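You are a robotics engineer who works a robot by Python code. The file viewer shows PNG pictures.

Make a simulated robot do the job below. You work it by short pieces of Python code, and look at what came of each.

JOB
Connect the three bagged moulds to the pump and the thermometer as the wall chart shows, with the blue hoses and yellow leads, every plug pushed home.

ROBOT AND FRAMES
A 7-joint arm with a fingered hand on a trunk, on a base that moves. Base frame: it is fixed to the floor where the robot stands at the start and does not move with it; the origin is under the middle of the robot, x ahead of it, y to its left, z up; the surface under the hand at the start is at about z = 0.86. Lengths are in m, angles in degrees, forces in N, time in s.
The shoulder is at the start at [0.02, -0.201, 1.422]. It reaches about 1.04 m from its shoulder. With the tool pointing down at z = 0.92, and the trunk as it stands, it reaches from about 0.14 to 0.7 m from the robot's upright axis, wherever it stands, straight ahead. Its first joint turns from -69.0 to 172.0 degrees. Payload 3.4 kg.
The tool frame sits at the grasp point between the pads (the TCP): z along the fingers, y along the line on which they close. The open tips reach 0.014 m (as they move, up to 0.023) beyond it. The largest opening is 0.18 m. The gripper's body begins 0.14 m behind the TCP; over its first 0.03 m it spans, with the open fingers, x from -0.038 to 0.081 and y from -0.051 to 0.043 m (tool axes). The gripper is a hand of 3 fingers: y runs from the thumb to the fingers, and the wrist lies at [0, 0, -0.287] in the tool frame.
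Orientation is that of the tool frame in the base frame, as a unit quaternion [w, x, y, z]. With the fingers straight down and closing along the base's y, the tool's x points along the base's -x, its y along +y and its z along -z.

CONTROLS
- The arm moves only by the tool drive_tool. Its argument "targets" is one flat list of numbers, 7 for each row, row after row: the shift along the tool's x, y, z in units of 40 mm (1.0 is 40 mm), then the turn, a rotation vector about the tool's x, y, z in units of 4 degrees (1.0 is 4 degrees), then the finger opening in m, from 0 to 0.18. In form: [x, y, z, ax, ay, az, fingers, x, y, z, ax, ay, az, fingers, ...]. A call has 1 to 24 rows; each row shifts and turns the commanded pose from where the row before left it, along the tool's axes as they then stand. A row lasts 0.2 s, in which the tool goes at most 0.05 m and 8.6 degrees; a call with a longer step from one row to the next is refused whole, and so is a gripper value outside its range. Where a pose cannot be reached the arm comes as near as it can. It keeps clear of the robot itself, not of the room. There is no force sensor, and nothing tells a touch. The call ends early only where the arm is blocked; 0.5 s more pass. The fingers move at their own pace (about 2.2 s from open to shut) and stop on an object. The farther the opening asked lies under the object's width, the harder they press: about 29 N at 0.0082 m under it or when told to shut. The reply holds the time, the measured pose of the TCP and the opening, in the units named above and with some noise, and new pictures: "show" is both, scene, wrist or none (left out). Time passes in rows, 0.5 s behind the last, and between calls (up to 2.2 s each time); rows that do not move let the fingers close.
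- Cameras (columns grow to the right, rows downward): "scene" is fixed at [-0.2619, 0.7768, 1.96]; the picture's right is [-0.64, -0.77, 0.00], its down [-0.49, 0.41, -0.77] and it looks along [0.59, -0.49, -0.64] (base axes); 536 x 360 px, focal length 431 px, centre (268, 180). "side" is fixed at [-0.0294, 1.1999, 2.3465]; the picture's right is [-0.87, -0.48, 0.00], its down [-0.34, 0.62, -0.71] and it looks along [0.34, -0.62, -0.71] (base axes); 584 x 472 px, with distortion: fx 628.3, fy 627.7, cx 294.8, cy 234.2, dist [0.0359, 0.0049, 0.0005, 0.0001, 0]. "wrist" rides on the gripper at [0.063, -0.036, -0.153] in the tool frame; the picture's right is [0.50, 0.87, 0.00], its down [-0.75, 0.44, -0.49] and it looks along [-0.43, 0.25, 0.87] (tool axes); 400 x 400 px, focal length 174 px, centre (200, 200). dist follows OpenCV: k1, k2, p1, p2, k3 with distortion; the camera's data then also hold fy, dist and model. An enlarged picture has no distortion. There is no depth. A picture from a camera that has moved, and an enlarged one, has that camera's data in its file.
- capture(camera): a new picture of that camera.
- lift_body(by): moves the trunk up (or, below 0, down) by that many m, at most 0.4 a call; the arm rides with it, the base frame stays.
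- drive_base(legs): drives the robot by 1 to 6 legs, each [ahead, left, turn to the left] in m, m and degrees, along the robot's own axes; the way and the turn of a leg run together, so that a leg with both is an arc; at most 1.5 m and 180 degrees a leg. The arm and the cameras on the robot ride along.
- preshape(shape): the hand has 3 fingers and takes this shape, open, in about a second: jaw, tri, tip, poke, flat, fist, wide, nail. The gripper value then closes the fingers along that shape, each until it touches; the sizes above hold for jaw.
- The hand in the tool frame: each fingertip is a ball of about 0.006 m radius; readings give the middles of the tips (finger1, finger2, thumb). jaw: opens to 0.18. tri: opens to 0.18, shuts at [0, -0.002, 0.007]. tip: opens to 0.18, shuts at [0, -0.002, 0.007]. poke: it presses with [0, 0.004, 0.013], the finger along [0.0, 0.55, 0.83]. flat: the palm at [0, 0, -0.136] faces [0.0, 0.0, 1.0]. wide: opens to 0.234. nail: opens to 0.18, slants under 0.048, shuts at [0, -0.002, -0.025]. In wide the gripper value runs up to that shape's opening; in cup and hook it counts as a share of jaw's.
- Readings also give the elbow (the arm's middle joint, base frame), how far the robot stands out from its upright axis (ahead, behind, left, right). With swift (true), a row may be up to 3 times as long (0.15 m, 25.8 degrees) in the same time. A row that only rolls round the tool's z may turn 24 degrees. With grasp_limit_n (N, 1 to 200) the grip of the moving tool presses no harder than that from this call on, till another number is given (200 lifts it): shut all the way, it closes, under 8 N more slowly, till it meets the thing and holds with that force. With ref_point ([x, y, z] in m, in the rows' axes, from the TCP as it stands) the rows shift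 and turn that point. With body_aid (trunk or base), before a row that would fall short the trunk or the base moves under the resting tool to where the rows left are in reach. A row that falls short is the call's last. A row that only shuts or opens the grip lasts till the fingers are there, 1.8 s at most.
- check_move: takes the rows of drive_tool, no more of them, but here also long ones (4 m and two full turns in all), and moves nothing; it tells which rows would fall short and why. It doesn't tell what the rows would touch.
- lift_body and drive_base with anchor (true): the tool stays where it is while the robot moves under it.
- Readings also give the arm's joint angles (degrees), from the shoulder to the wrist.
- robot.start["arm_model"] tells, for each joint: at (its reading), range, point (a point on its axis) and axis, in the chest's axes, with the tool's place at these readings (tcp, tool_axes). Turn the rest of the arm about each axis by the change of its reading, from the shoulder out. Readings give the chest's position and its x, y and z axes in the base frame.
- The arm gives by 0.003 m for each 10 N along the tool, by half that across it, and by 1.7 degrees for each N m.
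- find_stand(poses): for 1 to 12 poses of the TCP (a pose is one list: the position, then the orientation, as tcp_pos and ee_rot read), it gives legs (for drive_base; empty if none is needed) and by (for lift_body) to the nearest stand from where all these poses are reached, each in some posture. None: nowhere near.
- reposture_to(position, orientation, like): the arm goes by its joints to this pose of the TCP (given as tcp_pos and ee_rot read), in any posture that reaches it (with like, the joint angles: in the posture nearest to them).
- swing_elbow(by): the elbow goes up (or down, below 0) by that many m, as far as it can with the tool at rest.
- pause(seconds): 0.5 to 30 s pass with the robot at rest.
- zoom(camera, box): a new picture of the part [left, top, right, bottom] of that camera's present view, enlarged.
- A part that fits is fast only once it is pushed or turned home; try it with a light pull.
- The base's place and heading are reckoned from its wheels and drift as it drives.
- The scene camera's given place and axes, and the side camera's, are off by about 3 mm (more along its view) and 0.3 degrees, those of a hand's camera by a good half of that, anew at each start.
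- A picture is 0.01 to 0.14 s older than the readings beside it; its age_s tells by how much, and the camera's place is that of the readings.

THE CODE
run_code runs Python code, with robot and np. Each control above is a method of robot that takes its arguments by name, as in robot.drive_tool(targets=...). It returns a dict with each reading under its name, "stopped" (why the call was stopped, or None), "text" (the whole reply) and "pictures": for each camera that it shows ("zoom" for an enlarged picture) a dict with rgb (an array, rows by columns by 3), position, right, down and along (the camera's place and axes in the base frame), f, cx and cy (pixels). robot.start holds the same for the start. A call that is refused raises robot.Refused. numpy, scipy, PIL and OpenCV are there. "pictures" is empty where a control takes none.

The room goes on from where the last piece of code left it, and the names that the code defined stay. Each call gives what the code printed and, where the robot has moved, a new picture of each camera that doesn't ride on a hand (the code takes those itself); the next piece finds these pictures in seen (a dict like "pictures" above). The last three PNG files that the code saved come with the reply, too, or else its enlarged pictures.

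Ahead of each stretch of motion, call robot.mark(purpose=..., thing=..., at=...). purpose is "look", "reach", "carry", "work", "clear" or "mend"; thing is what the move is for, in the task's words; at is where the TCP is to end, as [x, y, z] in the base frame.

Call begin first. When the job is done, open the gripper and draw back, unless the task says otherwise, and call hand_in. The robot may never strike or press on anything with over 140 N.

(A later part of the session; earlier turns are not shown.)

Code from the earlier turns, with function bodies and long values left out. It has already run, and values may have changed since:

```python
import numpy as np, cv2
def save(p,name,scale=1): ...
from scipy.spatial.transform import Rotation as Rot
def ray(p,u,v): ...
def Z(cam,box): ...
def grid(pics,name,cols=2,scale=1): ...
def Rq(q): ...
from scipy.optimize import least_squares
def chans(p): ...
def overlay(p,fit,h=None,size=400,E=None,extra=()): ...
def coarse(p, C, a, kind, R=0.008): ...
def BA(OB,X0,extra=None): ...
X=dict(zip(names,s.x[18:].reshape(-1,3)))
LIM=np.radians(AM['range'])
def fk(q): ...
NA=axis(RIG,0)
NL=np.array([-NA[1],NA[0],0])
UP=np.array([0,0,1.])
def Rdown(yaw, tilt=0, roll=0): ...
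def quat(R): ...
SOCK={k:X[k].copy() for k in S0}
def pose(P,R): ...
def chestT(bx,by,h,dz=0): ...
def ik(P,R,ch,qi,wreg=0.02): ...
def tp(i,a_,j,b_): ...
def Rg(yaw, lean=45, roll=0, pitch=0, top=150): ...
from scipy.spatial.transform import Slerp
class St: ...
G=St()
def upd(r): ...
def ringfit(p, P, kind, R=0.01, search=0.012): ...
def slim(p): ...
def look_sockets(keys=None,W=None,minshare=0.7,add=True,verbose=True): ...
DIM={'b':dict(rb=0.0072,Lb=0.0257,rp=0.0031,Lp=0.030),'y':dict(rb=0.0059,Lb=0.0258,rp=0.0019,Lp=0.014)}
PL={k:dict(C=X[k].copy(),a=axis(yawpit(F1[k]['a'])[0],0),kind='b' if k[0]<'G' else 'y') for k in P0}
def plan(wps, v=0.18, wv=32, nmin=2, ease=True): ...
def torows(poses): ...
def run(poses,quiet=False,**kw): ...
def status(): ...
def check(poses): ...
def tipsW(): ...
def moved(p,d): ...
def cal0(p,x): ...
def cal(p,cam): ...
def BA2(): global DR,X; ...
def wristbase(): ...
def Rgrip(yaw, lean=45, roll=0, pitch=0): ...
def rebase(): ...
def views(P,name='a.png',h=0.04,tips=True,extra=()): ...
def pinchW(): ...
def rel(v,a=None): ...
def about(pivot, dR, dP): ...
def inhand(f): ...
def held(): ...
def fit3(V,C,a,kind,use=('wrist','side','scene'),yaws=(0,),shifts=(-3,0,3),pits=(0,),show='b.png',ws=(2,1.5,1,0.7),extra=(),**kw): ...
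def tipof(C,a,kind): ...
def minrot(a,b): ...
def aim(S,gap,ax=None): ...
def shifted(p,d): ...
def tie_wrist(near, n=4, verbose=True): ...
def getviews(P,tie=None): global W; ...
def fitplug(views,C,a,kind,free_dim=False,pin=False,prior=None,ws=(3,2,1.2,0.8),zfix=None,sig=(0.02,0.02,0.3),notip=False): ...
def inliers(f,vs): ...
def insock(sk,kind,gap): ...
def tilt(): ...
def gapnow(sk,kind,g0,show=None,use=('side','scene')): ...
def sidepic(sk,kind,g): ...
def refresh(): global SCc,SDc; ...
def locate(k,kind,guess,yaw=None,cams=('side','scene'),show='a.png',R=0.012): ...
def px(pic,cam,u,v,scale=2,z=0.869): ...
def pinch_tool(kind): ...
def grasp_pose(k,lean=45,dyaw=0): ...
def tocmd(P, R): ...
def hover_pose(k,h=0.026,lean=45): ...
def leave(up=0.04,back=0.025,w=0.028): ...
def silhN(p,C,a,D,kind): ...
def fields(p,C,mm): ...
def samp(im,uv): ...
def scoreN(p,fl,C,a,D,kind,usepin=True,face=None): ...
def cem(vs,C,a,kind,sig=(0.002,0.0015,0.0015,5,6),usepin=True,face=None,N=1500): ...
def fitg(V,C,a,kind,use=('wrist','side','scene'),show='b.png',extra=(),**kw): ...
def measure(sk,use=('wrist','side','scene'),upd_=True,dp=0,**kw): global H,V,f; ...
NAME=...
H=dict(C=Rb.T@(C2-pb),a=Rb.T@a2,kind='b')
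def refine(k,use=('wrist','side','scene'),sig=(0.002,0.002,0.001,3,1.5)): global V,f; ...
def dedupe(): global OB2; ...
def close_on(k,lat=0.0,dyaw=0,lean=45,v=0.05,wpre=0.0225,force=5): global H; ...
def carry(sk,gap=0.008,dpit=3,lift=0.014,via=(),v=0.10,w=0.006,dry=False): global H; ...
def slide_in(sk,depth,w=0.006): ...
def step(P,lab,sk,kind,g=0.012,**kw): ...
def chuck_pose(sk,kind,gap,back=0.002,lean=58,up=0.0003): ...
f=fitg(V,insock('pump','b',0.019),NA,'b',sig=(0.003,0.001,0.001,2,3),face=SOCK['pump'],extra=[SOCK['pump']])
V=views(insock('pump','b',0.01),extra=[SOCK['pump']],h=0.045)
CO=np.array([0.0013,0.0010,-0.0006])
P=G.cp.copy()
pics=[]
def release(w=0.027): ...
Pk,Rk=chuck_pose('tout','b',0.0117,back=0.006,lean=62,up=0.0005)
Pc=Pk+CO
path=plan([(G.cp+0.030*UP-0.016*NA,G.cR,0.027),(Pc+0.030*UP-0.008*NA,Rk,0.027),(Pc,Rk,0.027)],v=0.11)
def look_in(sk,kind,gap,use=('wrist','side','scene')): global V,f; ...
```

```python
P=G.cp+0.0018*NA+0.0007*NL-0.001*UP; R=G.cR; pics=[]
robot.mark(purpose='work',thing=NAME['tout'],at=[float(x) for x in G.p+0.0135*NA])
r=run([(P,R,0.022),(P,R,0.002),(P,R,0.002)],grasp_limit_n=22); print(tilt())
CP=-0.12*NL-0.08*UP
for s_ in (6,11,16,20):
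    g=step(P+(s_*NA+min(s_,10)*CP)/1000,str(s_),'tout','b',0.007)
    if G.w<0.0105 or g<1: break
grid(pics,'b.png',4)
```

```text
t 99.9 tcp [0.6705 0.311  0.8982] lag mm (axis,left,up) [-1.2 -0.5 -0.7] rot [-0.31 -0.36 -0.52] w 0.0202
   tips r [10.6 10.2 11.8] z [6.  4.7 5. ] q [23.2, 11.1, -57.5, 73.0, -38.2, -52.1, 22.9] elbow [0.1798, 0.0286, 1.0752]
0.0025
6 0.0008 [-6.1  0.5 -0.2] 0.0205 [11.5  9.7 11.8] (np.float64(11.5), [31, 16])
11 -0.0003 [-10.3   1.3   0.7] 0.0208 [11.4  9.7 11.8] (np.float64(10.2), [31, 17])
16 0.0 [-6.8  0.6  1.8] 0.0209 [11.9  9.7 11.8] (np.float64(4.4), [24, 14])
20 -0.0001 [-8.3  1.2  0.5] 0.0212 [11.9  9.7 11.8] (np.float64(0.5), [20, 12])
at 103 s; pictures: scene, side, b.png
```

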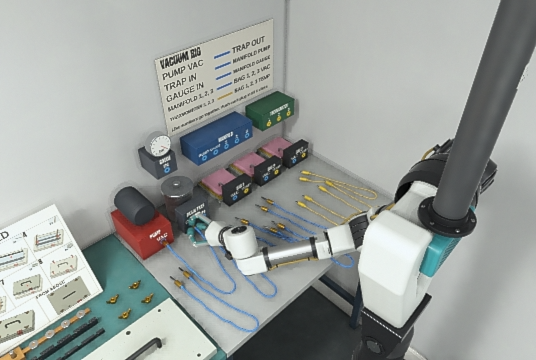

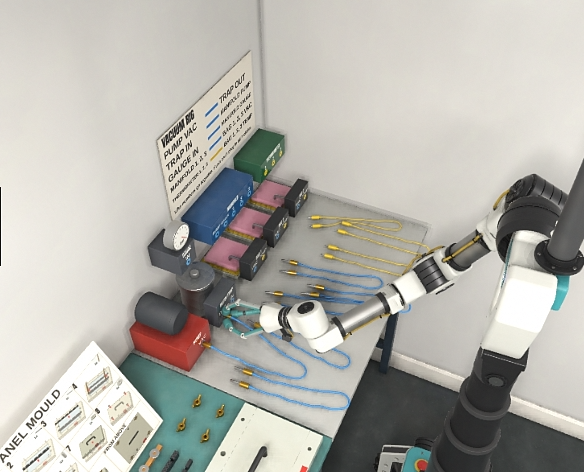

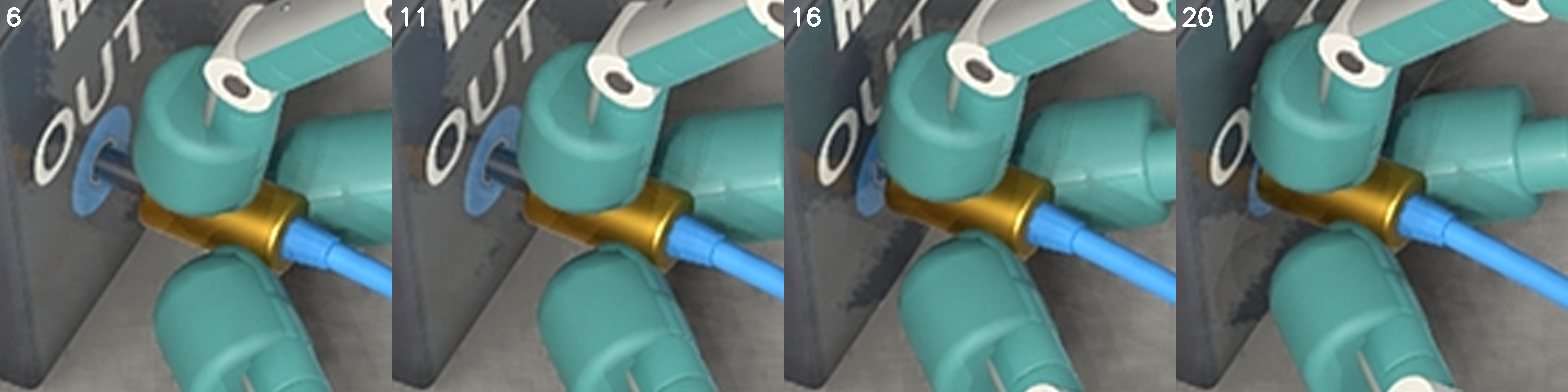

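```python
pics=[]
g=step(P+(23*NA+10*CP)/1000,'23','tout','b',0.002)
robot.mark(purpose='work',thing='light pull on the '+NAME['tout'],at=[float(x) for x in G.p])
r=run([(P+(17*NA+5*CP)/1000,R,G.cw),(P+11.5*NA/1000,R,G.cw)],quiet=True); print(tilt())
g=step(P+7.5*NA/1000,'7.5','tout','b',0.002)
grid(pics,'b.png',4)
a=Z('side',[180,200,440,410]); save(a,'a.png',2)
```

```text
23 -0.0009 [-10.6   0.1   2.2] 0.0209 [10.7  9.7 12.8] (np.float64(0.5), [21, 11])
0.0023
7.5 0.0034 [ 2.9 -0.9 -0.8] 0.0207 [11.   9.7 11.3] (np.float64(0.4), [25, 10])
at 105 s; pictures: scene, side, b.png, a.png
```

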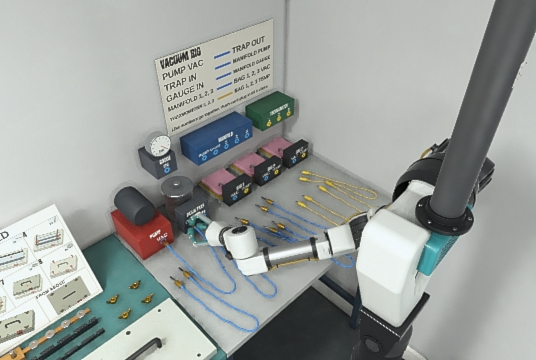

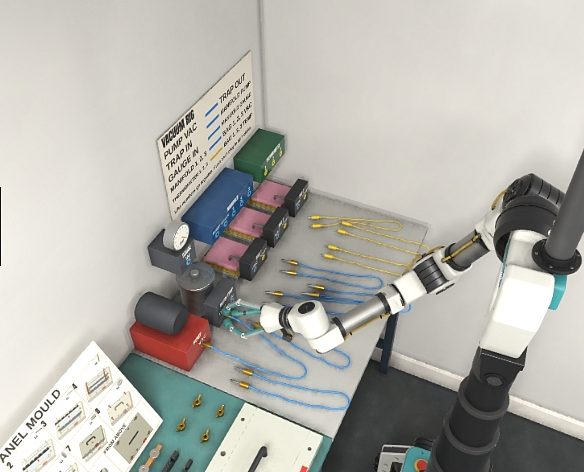

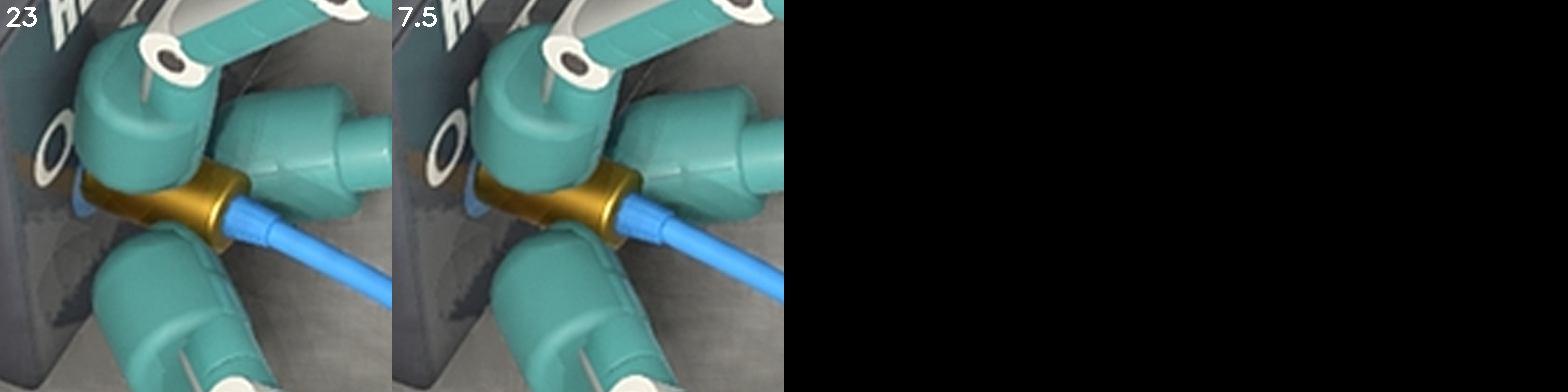

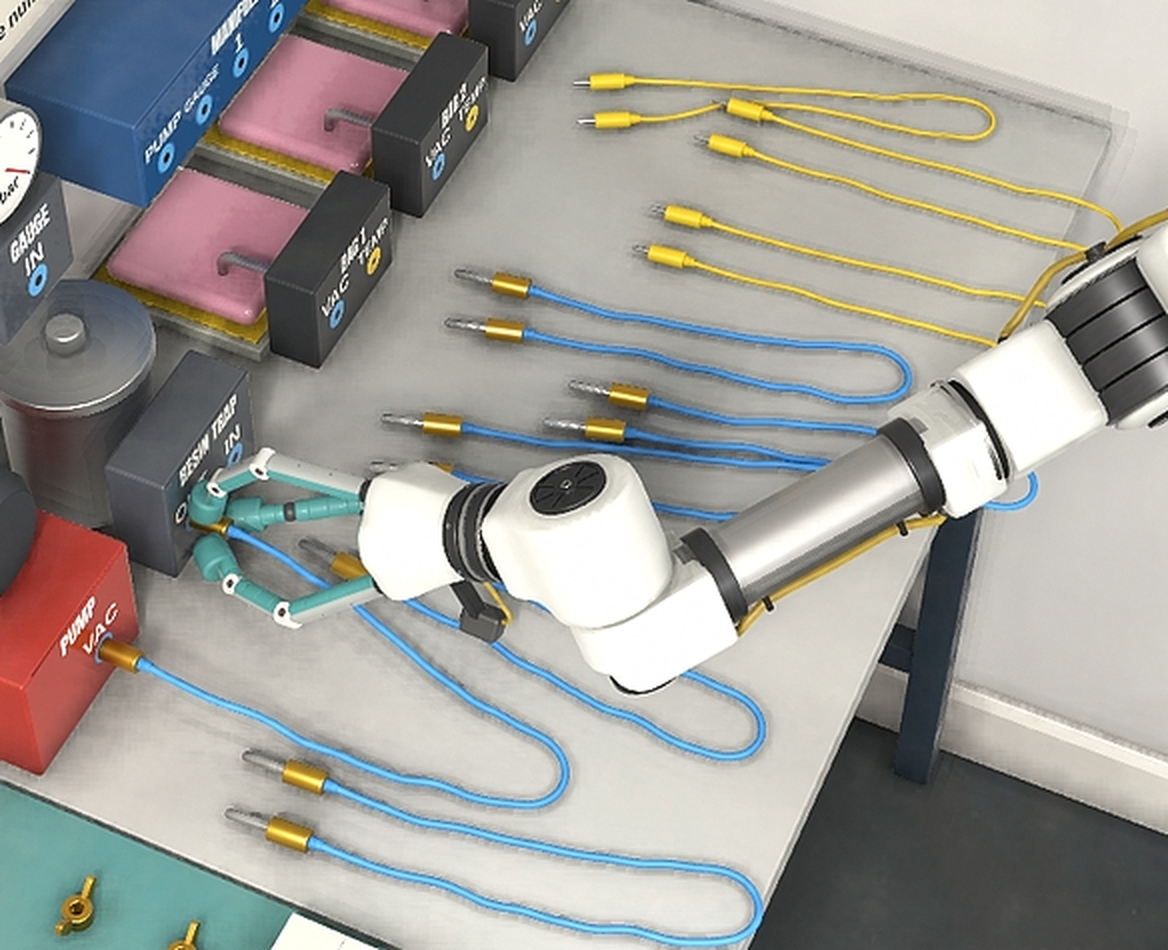

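```python
c1=Z('side',[225,60,325,200]); c2=Z('scene',[240,30,360,170]); 
grid([c1,c2],'a.png',2,1.4)
c3=Z('side',[300,170,450,250]); save(c3,'b.png',1.8)
print(c1['rgb'].shape,c2['rgb'].shape)
```

```text
(475, 584, 3) (360, 536, 3)
at 105 s; pictures: a.png, b.png
```

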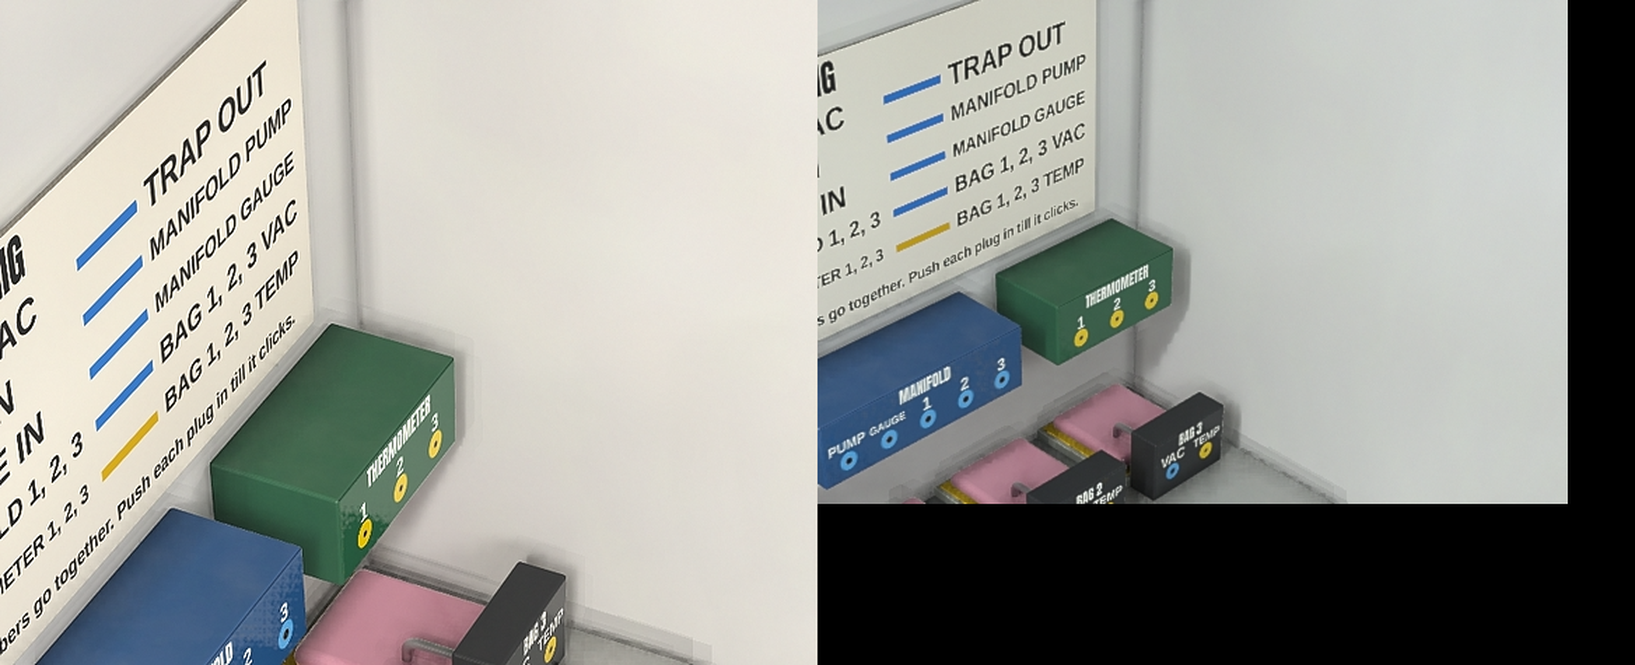

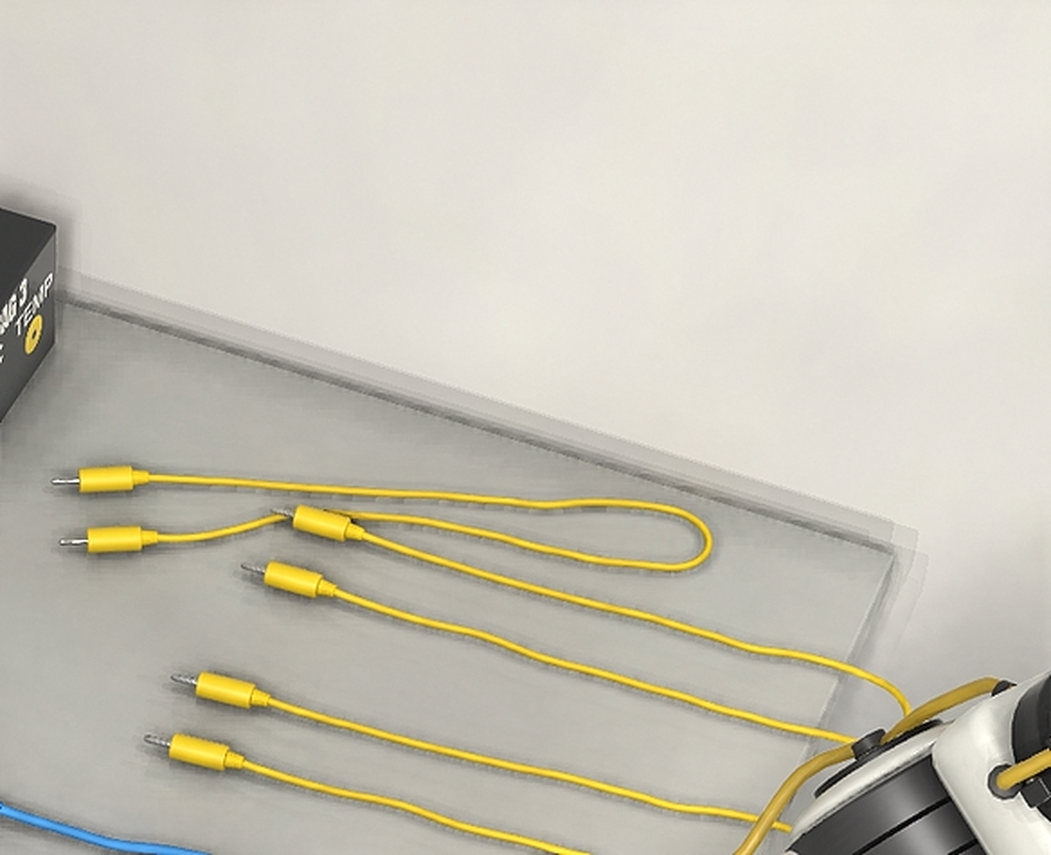

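```python
def line2d(pic,cam,u,v):
    o,d=ray(cal(pic,cam),u,v); return o[:2],d[:2]/np.linalg.norm(d[:2])
o1,d1=line2d(c1,'side',353/1.4,150/1.4); o2,d2=line2d(c2,'scene',1139/1.4-584,120/1.4)
tt=np.linalg.solve(np.stack([d1,-d2],1),o2-o1); corner=o1+d1*tt[0]; print('corner',corner.round(3))
for uv in [(70,297),(400,400),(890,550)]: print(px(c3,'side',*uv,scale=1.8,z=0.862).round(3))
print('stands out',G.r['stands out'],G.r['elbow'])
for k in PL:
    if k in X and k[0] not in 'B': PL[k]['C']=X[k].copy()
ch=(np.array(G.r['chest position']),np.array(G.r['chest axes']).T)
for k,dy in (('M2',0),('M2',-12),('M1',0),('M1',-12),('L2',0),('L1',0),('K2',0),('K1',0),('E2',0)):
    Pg,Rp=grasp_pose(k,dyaw=dy); q,e,el=ik(Pg,Rp,ch,np.radians([0,35,0,90,30,-55,-50])); print(k,dy,'wrist',(Pg-0.287*Rp[:,2]).round(3),'elbow',el.round(3),np.degrees(q).round(0),round(e,3))
```

```text
corner [ 0.937 -0.318]
[ 0.759 -0.324  0.862]
[ 0.578 -0.335  0.862]
[ 0.325 -0.352  0.862]
stands out [0.737, 0.278, 0.256, 0.332] [0.1886, 0.0318, 1.0812]
M2 0 wrist [ 0.501 -0.318  1.08 ] elbow [ 0.164 -0.213  1.186] [  19.   48.  -13.   63.   84.  -49. -112.] 0.0
M2 -12 wrist [ 0.482 -0.28   1.08 ] elbow [ 0.131 -0.202  1.157] [ 11.  45.  -7.  74.  65. -43. -88.] 0.0
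M1 0 wrist [ 0.477 -0.281  1.08 ] elbow [ 0.129 -0.237  1.195] [  12.   53.  -18.   76.   83.  -40. -100.] 0.0
M1 -12 wrist [ 0.458 -0.243  1.08 ] elbow [ 0.101 -0.222  1.166] [  5.  48. -12.  84.  59. -37. -74.] 0.0
L2 0 wrist [ 0.364 -0.254  1.08 ] elbow [ 0.006 -0.184  1.117] [-13.  36.  11.  96.  42. -44. -66.] 0.0
L1 0 wrist [ 0.359 -0.213  1.08 ] elbow [-1.000e-03 -1.490e-01  1.093e+00] [-12.  30.  12. 101.  35. -48. -65.] 0.0
K2 0 wrist [ 0.356 -0.143  1.08 ] elbow [-0.009 -0.151  1.094] [-14.  31.   2. 106.  26. -46. -54.] 0.0
K1 0 wrist [ 0.349 -0.098  1.08 ] elbow [-0.014 -0.14   1.088] [-14.  29.  -3. 109.  17. -47. -46.] 0.0
E2 0 wrist [0.317 0.015 1.081] elbow [-0.012 -0.137  1.086] [-13.  30. -20. 115.   2. -49. -30.] 0.0
at 105 s; pictures: none, as the robot has not moved
```

```python
OFF=np.array([0.0015,0.001,-0.001])
def to_pick(k,sk,from_name,neutral=None,hz=0.045,h=0.022,dyaw=0,via=(),v=0.2,w=0.027,lean=45,back=0.018,up=0.03,dry=False):
    Pg,Rp=grasp_pose(k,lean,dyaw); Ph=Pg+h*UP-0.006*PL[k]['a']+OFF
    first=[(G.cp if neutral is None else neutral,G.cR,G.cw),(G.cp if neutral is None else neutral,G.cR,w)]
    keep=G.cp.copy(),G.cw; G.cp,G.cw=first[-1][0],w
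    p1=G.cp+up*UP-back*NA
    Rs=Slerp([0,1],Rot.from_matrix([G.cR,Rp]))
    wps=[(p1,Rs([0.1]).as_matrix()[0],w)]+[(np.array(p_),Rs([fr]).as_matrix()[0],w) for p_,fr in via]+[(Ph+(hz-h)*UP,Rs([0.95]).as_matrix()[0],w),(Ph,Rp,w)]
    path=plan(wps,v=v); G.cp,G.cw=keep
    if dry: check(first+path); return
    robot.mark(purpose='clear',thing=from_name,at=[float(x) for x in p1])
    run(first,quiet=True)
    robot.mark(purpose='reach',thing=NAME[sk],at=[float(x) for x in Ph])
    r=run(path+[path[-1]]); print('stands out',r['stands out'])
    return r
locate('L1','y',X['L1'],yaw=7,show=None)
N=P+10.5*NA/1000
to_pick('L1','y2',NAME['tout'],neutral=N,via=[((0.61,0.1,0.955),0.5)],dry=True)
to_pick('L1','y2',NAME['tout'],neutral=N,via=[((0.61,0.1,0.955),0.5)])
refine('L1')
print('tout gap',gapnow('tout','b',0.001,show='c.png'))
```

```text
L1 [ 0.5662 -0.189   0.8675] 6.6 [58, 55]
20 rows; every row is in reach
fingertips at the last pose, as now bent (base frame): [[0.552, -0.18, 0.891], [0.562, -0.188, 0.902], [0.553, -0.2, 0.891]]
t 110.2 tcp [ 0.5533 -0.1888  0.8988] lag mm (axis,left,up) [-3.3  0.7  1.1] rot [-0.14 -0.12 -0.37] w 0.027
   tips r [19.7 19.6 19.1] z [7.9 6.6 7.4] q [-14.7, 73.2, -29.7, 99.9, -3.1, -19.8, 19.3] elbow [0.0558, -0.312, 1.2905]
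stands out [0.55, 0.278, 0.256, 0.648]
wrist tie [ 0.3 -0.3 -0.5] [('v3', np.float64(1.0)), ('y2', np.float64(1.0)), ('y3', np.float64(1.0)), ('v2', np.float64(1.0))]
C [ 0.5669 -0.1892  0.8678] yaw,pitch [ 7.3 -0.9] score 62.1 | plug - pinch [ 17.   -2.6 -19.8]
moved [ 0.6 -0.3  0.3]
tout gap (np.float64(0.5), [52, 49])
at 110 s; pictures: scene, side, b.png, c.png
```

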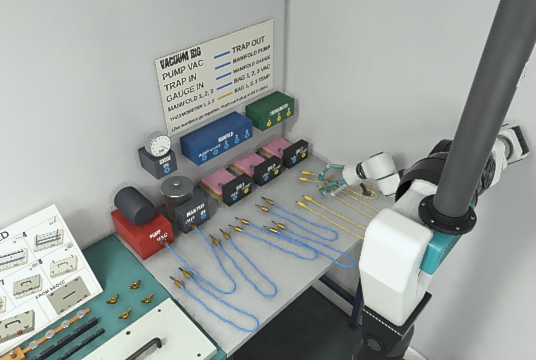

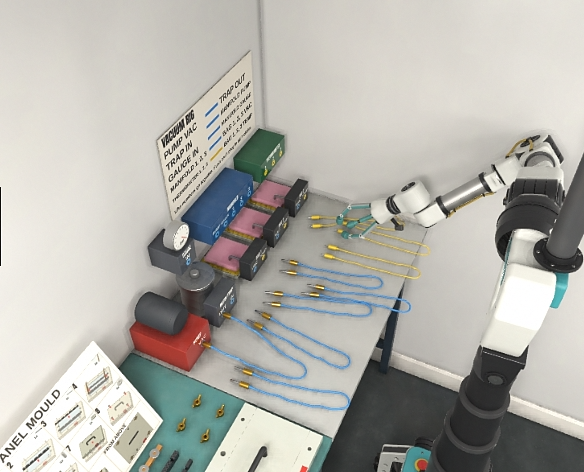

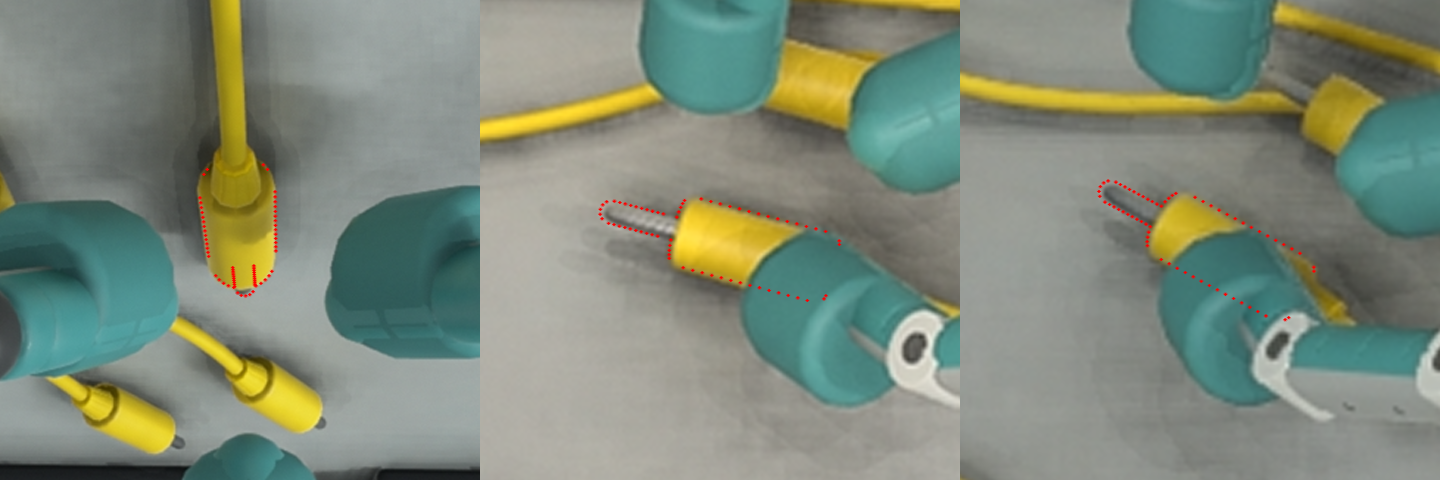

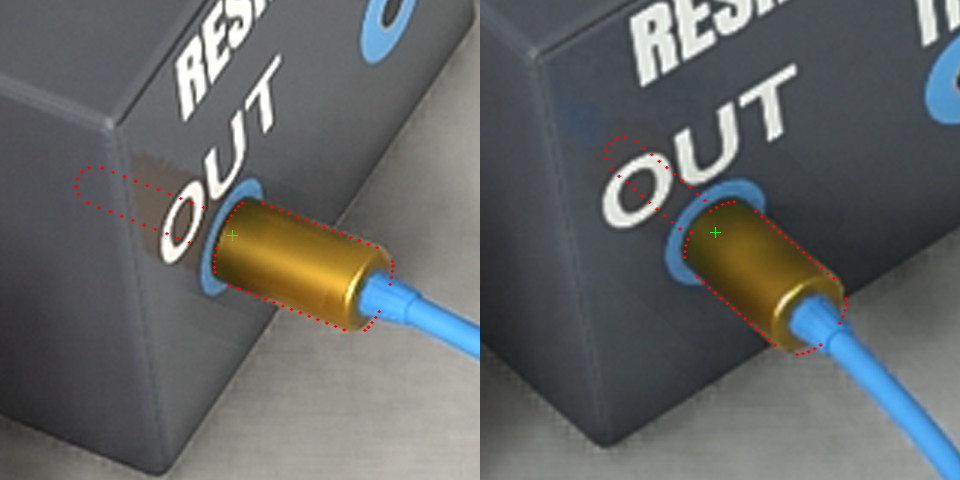

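```python
print(G.r['text'])
a=Z('side',[470,110,584,200]); b=Z('scene',[440,100,536,190]); grid([a,b],'a.png',2,1.3)
ch=(np.array(G.r['chest position']),np.array(G.r['chest axes']).T)
def elbow_circle(P,R,n=13):
    t,Rc=ch; out=[]; q=np.radians(G.r['joint angles'])
    for z in np.linspace(G.r['elbow'][2],1.05,n):
        def f(q):
            p,r_,js=fk(q); return np.r_[(Rc@p+t-P)*100,Rot.from_matrix(Rc@r_@R.T).as_rotvec()*20,((Rc@js[3]+t)[2]-z)*30]
        s=least_squares(f,q,bounds=(LIM[:,0],LIM[:,1])); q=s.x; print((Rc@fk(q)[2][3]+t).round(3),np.degrees(q).round(0),round(s.cost,3))
elbow_circle(G.p,G.R,7)
```

```text
clock: 110.2
tcp_pos: [0.5533, -0.1888, 0.8988]
ee_rot: [0.365, 0.19, 0.904, 0.118]
width: 0.027
shape: jaw
fingertips: [[0.0172, 0.0097, 0.0079], [-0.0171, 0.0096, 0.0066], [0.0002, -0.0191, 0.0074]]
joint angles: [-14.7, 73.2, -29.7, 99.9, -3.1, -19.8, 19.3]
elbow: [0.0558, -0.312, 1.2905]
joints allow a turn about the tool's z of: [360.0, -260.0]
trunk travel left (down, up): [-0.528, 0.015]
robot x, y, heading: [-0.0352, 0.2489, 8.1]
stands out: [0.55, 0.278, 0.256, 0.648]
chest position: [-0.0339, 0.2378, 1.4203]
chest axes: [[0.9905, 0.1373, -0.0011], [-0.1373, 0.9905, 0.0061], [0.002, -0.0059, 1.0]]
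[ 0.057 -0.315  1.29 ] [-13.  73. -31.  99.  -2. -19.  19.] 0.0
[ 0.029 -0.301  1.25 ] [-20.  65. -17. 102.  13. -24.  -5.] 0.0
[ 0.007 -0.279  1.21 ] [-21.  57.  -8. 104.  23. -30. -22.] 0.0
[-0.008 -0.249  1.17 ] [-20.  49.  -1. 105.  29. -36. -37.] 0.0
[-0.016 -0.208  1.13 ] [-18.  40.   6. 106.  32. -44. -50.] 0.0
[-0.012 -0.154  1.09 ] [-14.  29.  14. 106.  33. -52. -63.] 0.0
[ 0.018 -0.064  1.05 ] [ -5.  15.  25. 105.  31. -63. -80.] 0.0
at 110 s; pictures: a.png
```

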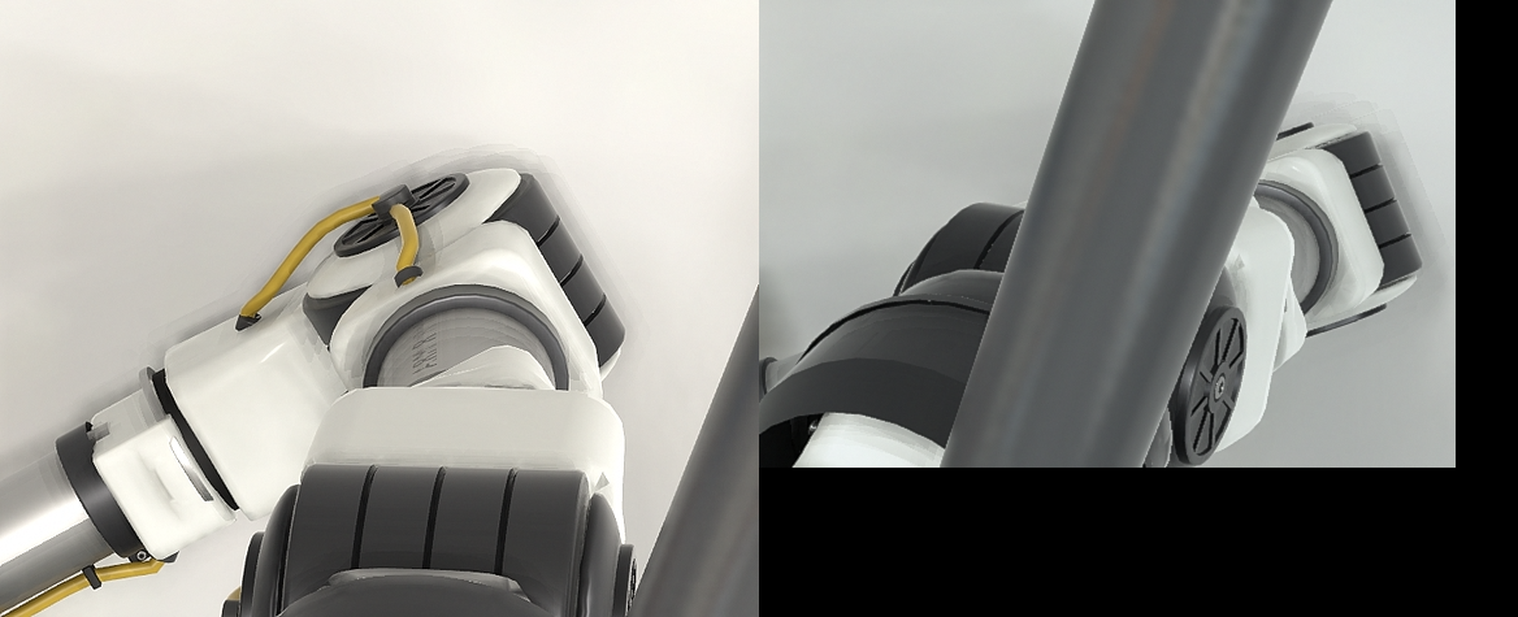

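```python
robot.mark(purpose='reach',thing=NAME['y2'],at=[float(x) for x in G.p])
r=robot.swing_elbow(by=-0.19); upd(r); print(r['text']); status()
refine('L1')
```

```text
clock: 112.4
tcp_pos: [0.5532, -0.189, 0.8988]
ee_rot: [0.365, 0.19, 0.904, 0.118]
width: 0.027
shape: jaw
fingertips: [[0.0172, 0.0097, 0.0079], [-0.0171, 0.0096, 0.0066], [0.0002, -0.0191, 0.0074]]
joint angles: [-15.5, 31.8, 11.8, 106.3, 32.7, -49.3, -59.2]
elbow: [-0.017, -0.165, 1.1019]
trunk travel left (down, up): [-0.528, 0.015]
robot x, y, heading: [-0.0352, 0.2489, 8.1]
stands out: [0.55, 0.278, 0.256, 0.577]
chest position: [-0.0337, 0.2401, 1.4204]
chest axes: [[0.9905, 0.1373, -0.0009], [-0.1373, 0.9905, 0.0053], [0.0016, -0.0051, 1.0]]
t 112.4 tcp [ 0.5532 -0.189   0.8988] lag mm (axis,left,up) [-3.4  0.6  1.1] rot [-0.14 -0.12 -0.37] w 0.027
   tips r [19.7 19.6 19.1] z [7.9 6.6 7.4] q [-15.5, 31.8, 11.8, 106.3, 32.7, -49.3, -59.2] elbow [-0.017, -0.165, 1.1019]
wrist tie [ 0.2  0.2 -0.6] [('v3', np.float64(1.0)), ('y2', np.float64(1.0)), ('y3', np.float64(1.0)), ('v2', np.float64(1.0))]
C [ 0.5669 -0.1892  0.8677] yaw,pitch [ 7.5 -0.6] score 61.9 | plug - pinch [ 17.1  -3.  -20. ]
moved [-0.  -0.  -0.1]
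at 112 s; pictures: scene, side, b.png
```

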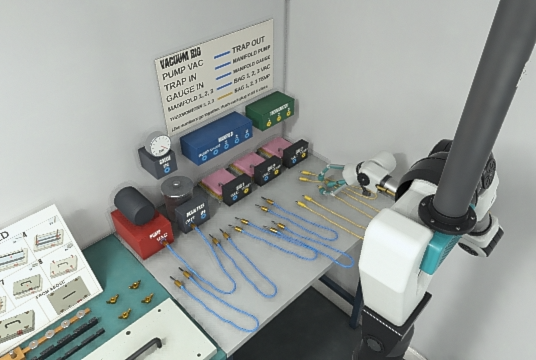

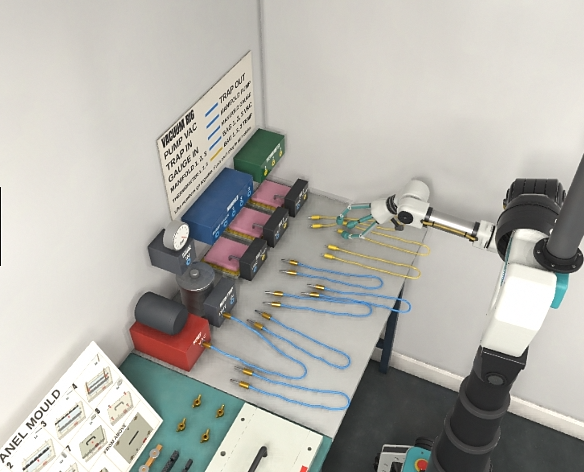

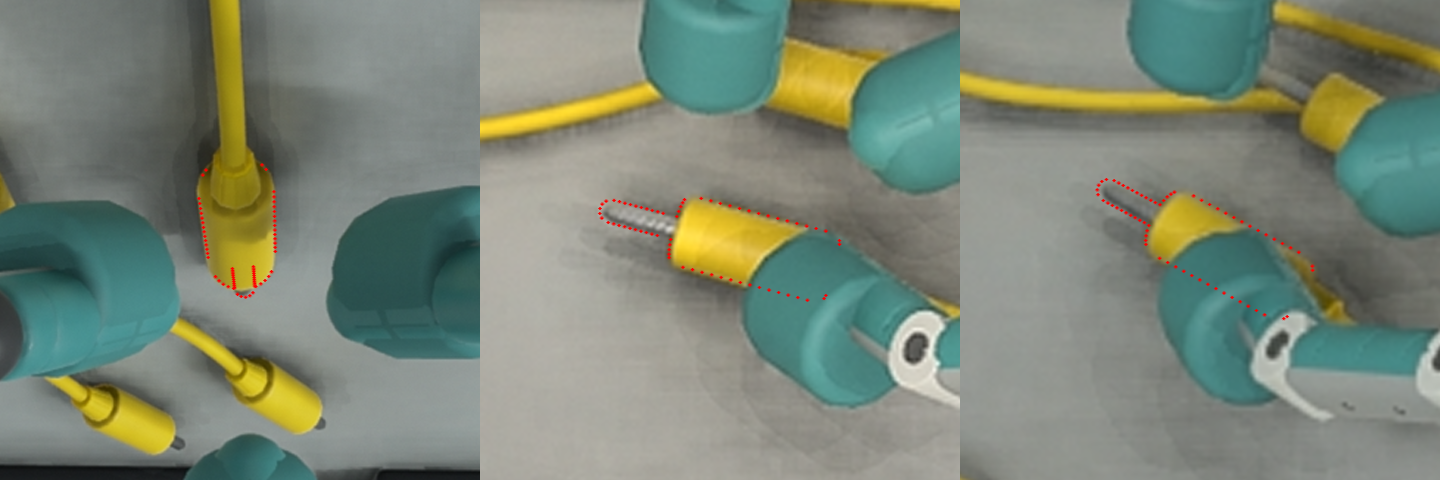

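```python
WC={'b':0.006,'y':0.004}; WPRE={'b':0.0225,'y':0.020}
def close_on(k,lat=0.0,dyaw=0,lean=45,v=0.05,force=5,dz=0.0):
    global H
    kind=PL[k]['kind']; wpre=WPRE[kind]; wc=WC[kind]
    Pg,Rp=grasp_pose(k,lean,dyaw); Pg=Pg+lat*np.cross(UP,PL[k]['a']); Pc,Rc=tocmd(Pg,Rp); Pc=Pc+dz*UP
    if np.linalg.norm(Pc-G.cp)>0.012: path=plan([(Pc+0.010*UP-0.001*PL[k]['a'],Rc,G.cw),(Pc+0.0008*UP,Rc,wpre)],v=v)
    else: path=plan([(Pc+0.0008*UP,Rc,wpre)],v=v,nmin=2)
    t0=tilt()
    r=run(path+[(Pc,Rc,wpre),(Pc,Rc,wc),(Pc,Rc,wc)],grasp_limit_n=force); print('tilt',t0,tilt())
    H=dict(C=Rp.T@(PL[k]['C']-Pg+0.001*PL[k]['a']),a=Rp.T@PL[k]['a'],kind=kind)
close_on('L1')
f=measure(None,sig=(0.003,0.0015,0.001,4,2))
```

```text
t 114.8 tcp [ 0.563  -0.1909  0.8755] lag mm (axis,left,up) [-4.   0.   1.2] rot [-0.37  0.08 -0.15] w 0.0127
   tips r [12.   7.4 10.5] z [7.3 5.  5.4] q [-13.5, 32.8, 9.4, 101.5, 34.5, -46.4, -61.8] elbow [-0.0031, -0.1679, 1.1049]
tilt 0.0016 0.0014
wrist tie [-0.5  0.7 -1.1] [('v3', np.float64(1.0)), ('y2', np.float64(1.0)), ('y3', np.float64(1.0)), ('v2', np.float64(1.0))]
C [ 0.5672 -0.1891  0.8671] yaw,pitch [ 4.6 -0.5] score 53.7 | plug - pinch [ 4.8  0.  -2.8]
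in hand change [-0.4  0.5 -1.6] lean_eff 45.2 dw [ 0.  -0.2  0.3]
at 115 s; pictures: scene, side, b.png
```

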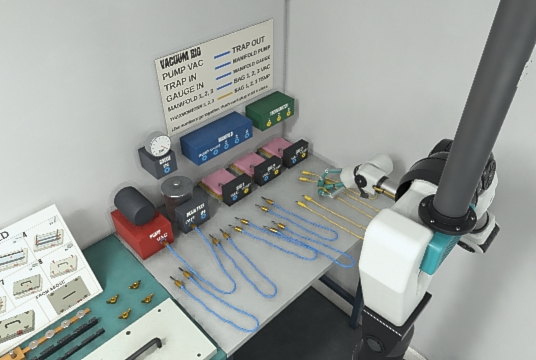

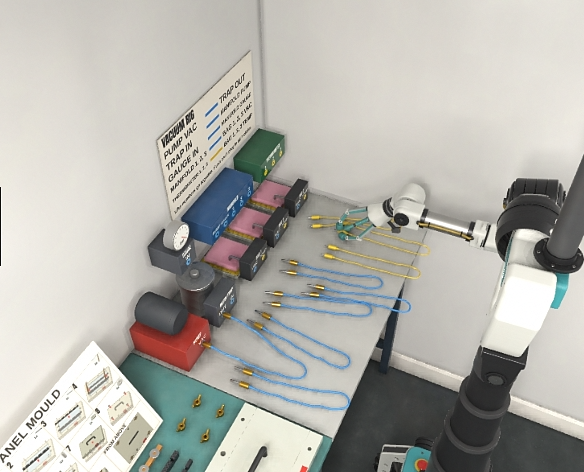

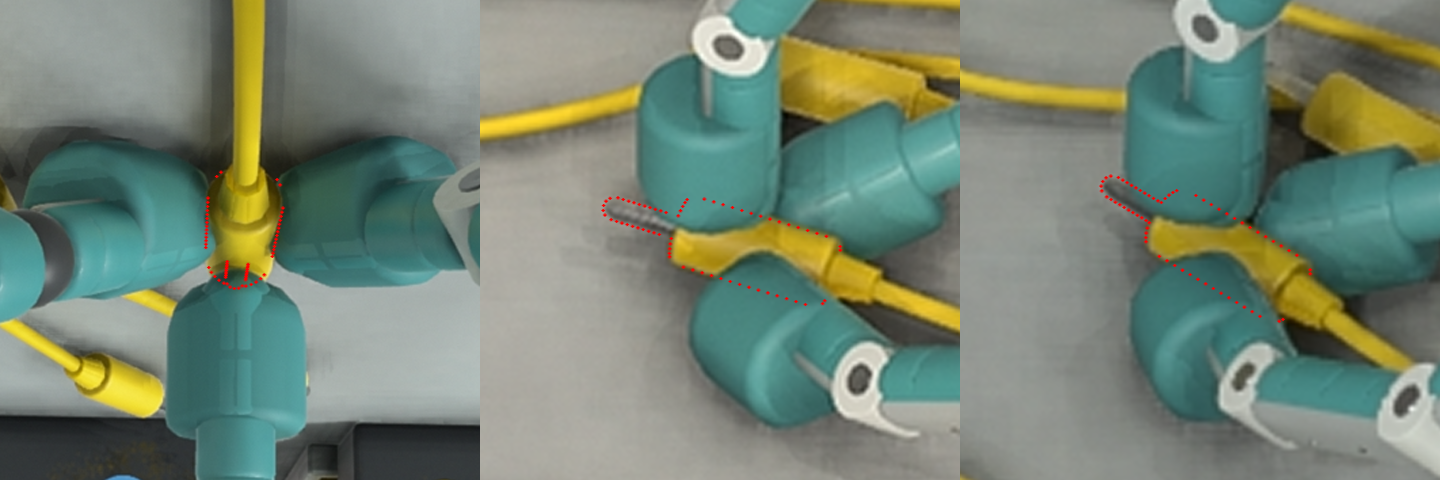

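```python
r=carry('y2',gap=0.007,dpit=2,w=0.004,lift=0.016,via=[(G.cp+[0.045,0.035,0.027],0.4)],v=0.07); print(r['stands out'])
f=measure('y2',sig=(0.002,0.0015,0.002,5,6)); print(tilt())
```

```text
t 118.1 tcp [ 0.6958 -0.1054  0.8991] lag mm (axis,left,up) [-4.5 -0.3  0.6] rot [-0.11  0.16 -0.11] w 0.0121
   tips r [12.9  7.1 11.3] z [7.9 6.6 7.8] q [9.2, 25.9, -2.3, 87.9, 23.7, -49.0, -57.5] elbow [0.1207, -0.1048, 1.085]
[0.696, 0.278, 0.256, 0.512]
wrist tie [-0.8  1.2 -1. ] [('v2', np.float64(0.52)), ('y3', np.float64(1.0)), ('y1', np.float64(1.0)), ('t1', np.float64(1.0))]
C [ 0.7021 -0.1049  0.8892] yaw,pitch [6.  0.8] score 46.8 | plug - pinch [ 4.7 -0.3 -1.7]
tip - socket [-6.  -0.9 -1.9] front-socket [-20.   -1.3  -2.1]
in hand change [ 0.3 -0.  -0.6] lean_eff 46.4 dw [-0.  -0.1  0.1]
0.0027
at 118 s; pictures: scene, side, b.png
```

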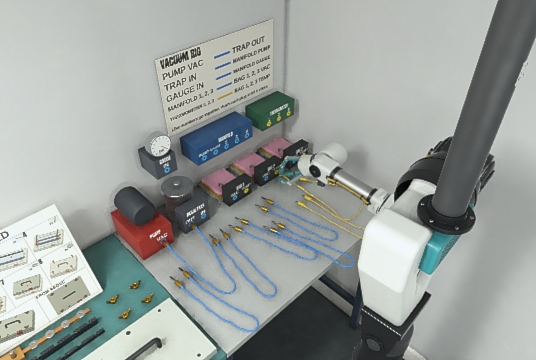

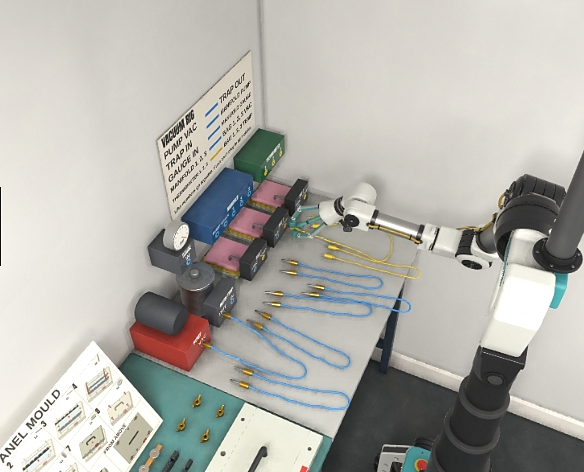

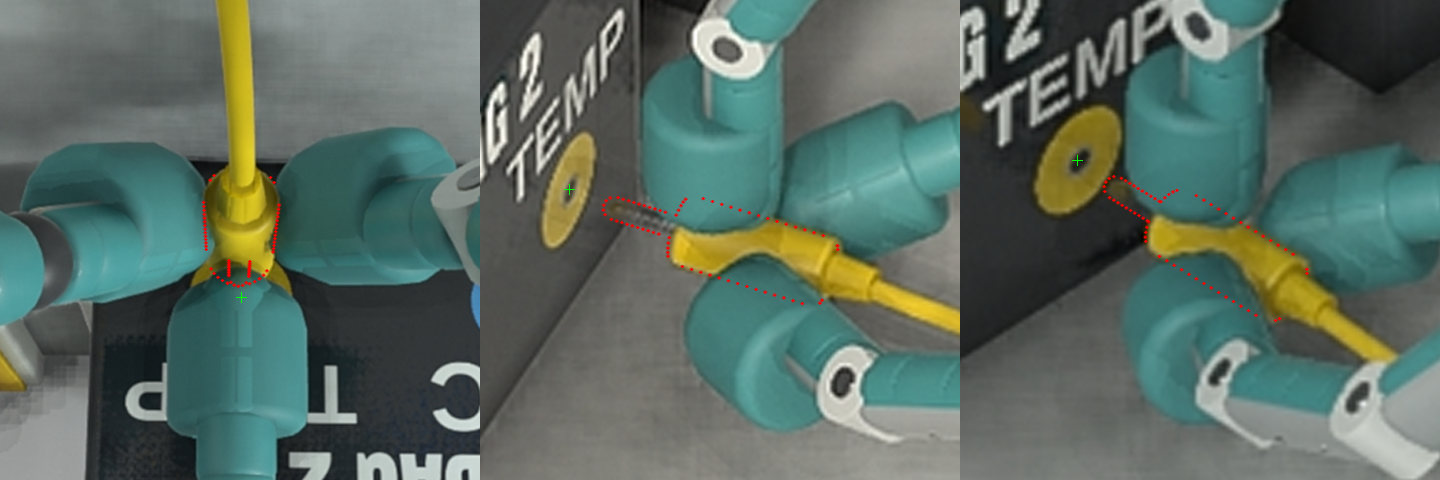

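```python
P,R=aim(SOCK['y2'],0.0025)
r=run(plan([(P,R,G.cw)],v=0.03,wv=15,nmin=2)+[(P,R,G.cw)])
f=measure('y2',sig=(0.001,0.001,0.001,2,3))
V2=views(SOCK['y2']-0.01*NA,extra=[],h=0.022,tips=False)
```

```text
t 119.1 tcp [ 0.6999 -0.1031  0.8999] lag mm (axis,left,up) [-3.9 -0.3 -1. ] rot [-0.4  -0.26 -0.19] w 0.0121
   tips r [12.9  7.1 11.3] z [7.9 6.6 7.8] q [10.0, 24.4, -2.3, 87.8, 20.1, -50.3, -55.0] elbow [0.1252, -0.094, 1.0822]
wrist tie [-0.1  1.5 -1.2] [('v2', np.float64(0.46)), ('y3', np.float64(1.0)), ('y1', np.float64(1.0)), ('t1', np.float64(1.0))]
C [ 0.7052 -0.1021  0.8903] yaw,pitch [3.9 0.4] score 45.4 | plug - pinch [ 5.  -0.3 -1.7]
tip - socket [-2.7  0.7 -0.9] front-socket [-16.7   0.7  -1. ]
in hand change [ 0.3  0.  -0. ] lean_eff 46.4 dw [ 0.  -0.2  0.1]
at 119 s; pictures: scene, side, b.png, a.png
```

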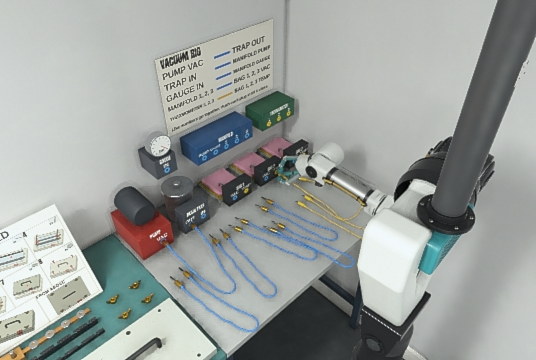

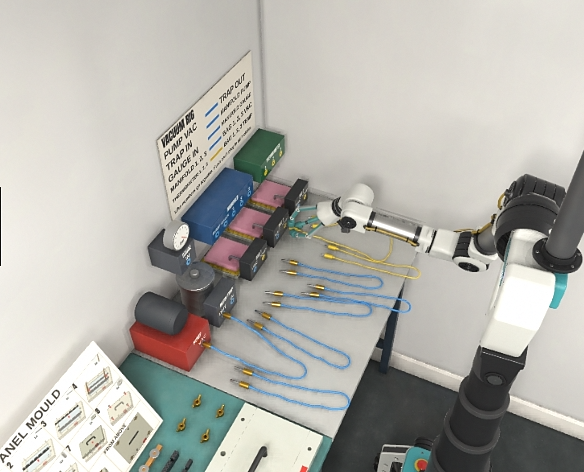

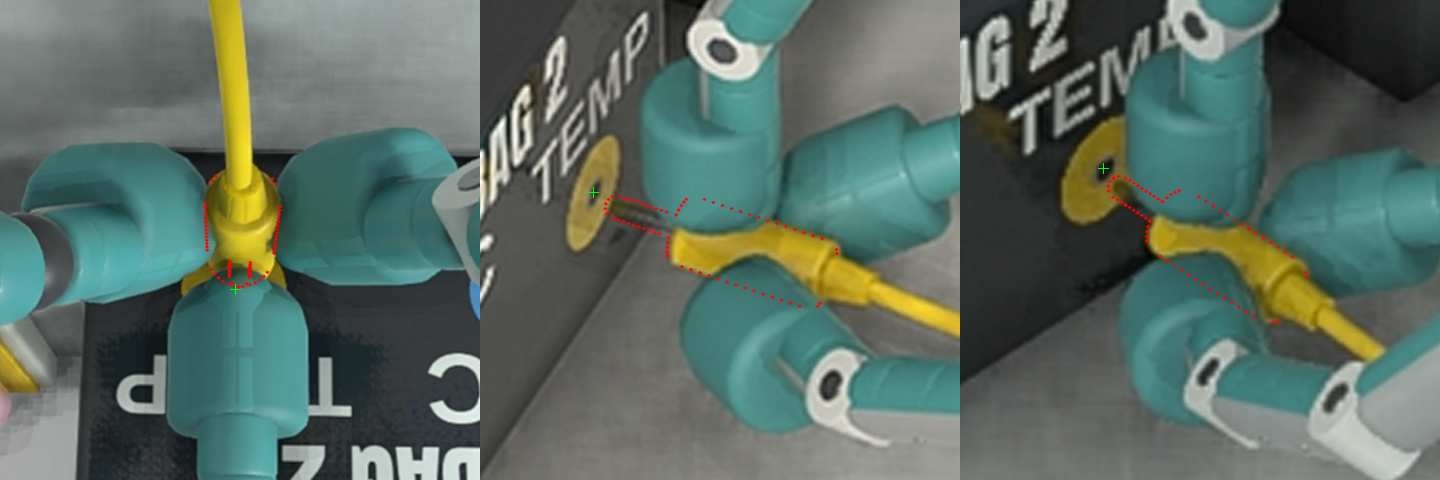

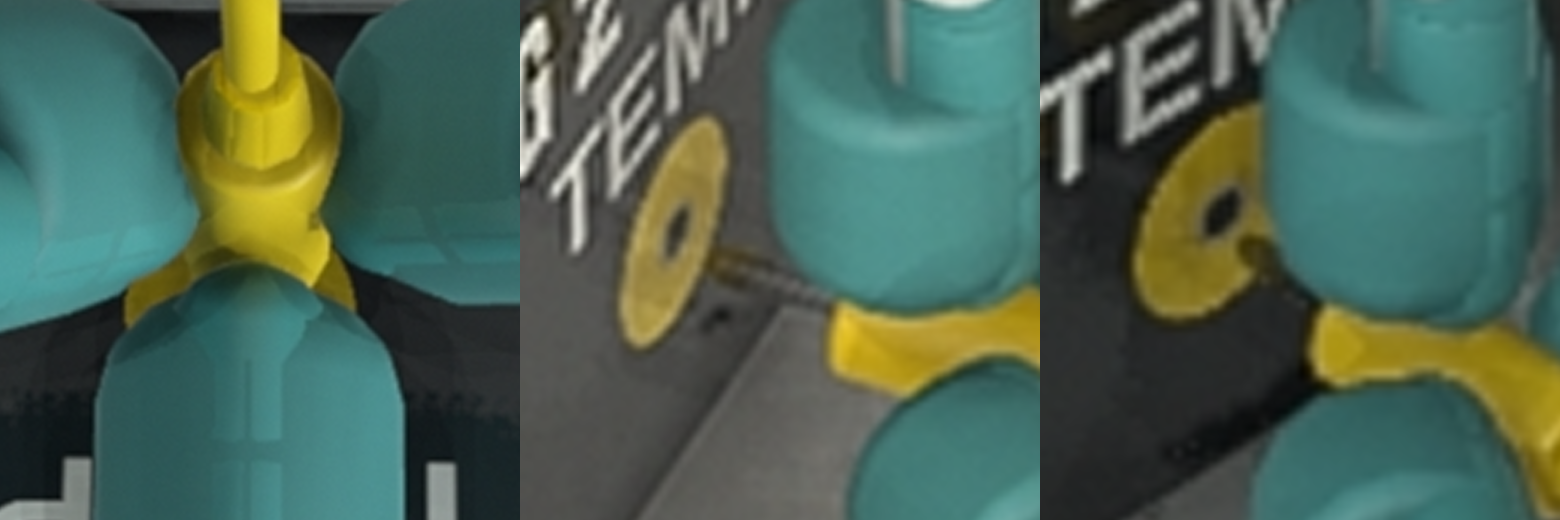

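```python
t0=tilt(); r=slide_in('y2',0.010,w=0.004); print(t0,tilt())
f=measure('y2',sig=(0.003,0.001,0.001,2,3))
```

```text
t 120.6 tcp [ 0.7123 -0.1045  0.9034] lag mm (axis,left,up) [-4.4 -1.7  1.3] rot [ 0.09 -0.23 -0.41] w 0.0111
   tips r [9.3 5.7 7.6] z [6.2 5.5 5.8] q [12.5, 24.6, -3.2, 85.3, 21.1, -50.5, -55.3] elbow [0.1381, -0.0925, 1.088]
0.0027 0.0026
wrist tie [-0.7  0.5  0.2] [('y3', np.float64(1.0)), ('y1', np.float64(1.0)), ('t1', np.float64(1.0)), ('m3', np.float64(1.0))]
C [ 0.7231 -0.099   0.8916] yaw,pitch [ 7.  -3.3] score 34.9 | plug - pinch [ 9.9  1.9 -5. ]
tip - socket [15.3  4.  -1.4] front-socket [ 1.3  3.3 -0.6]
in hand change [ 4.9  2.7 -0.9] lean_eff 49.6 dw [0. 0. 0.]
at 121 s; pictures: scene, side, b.png
```

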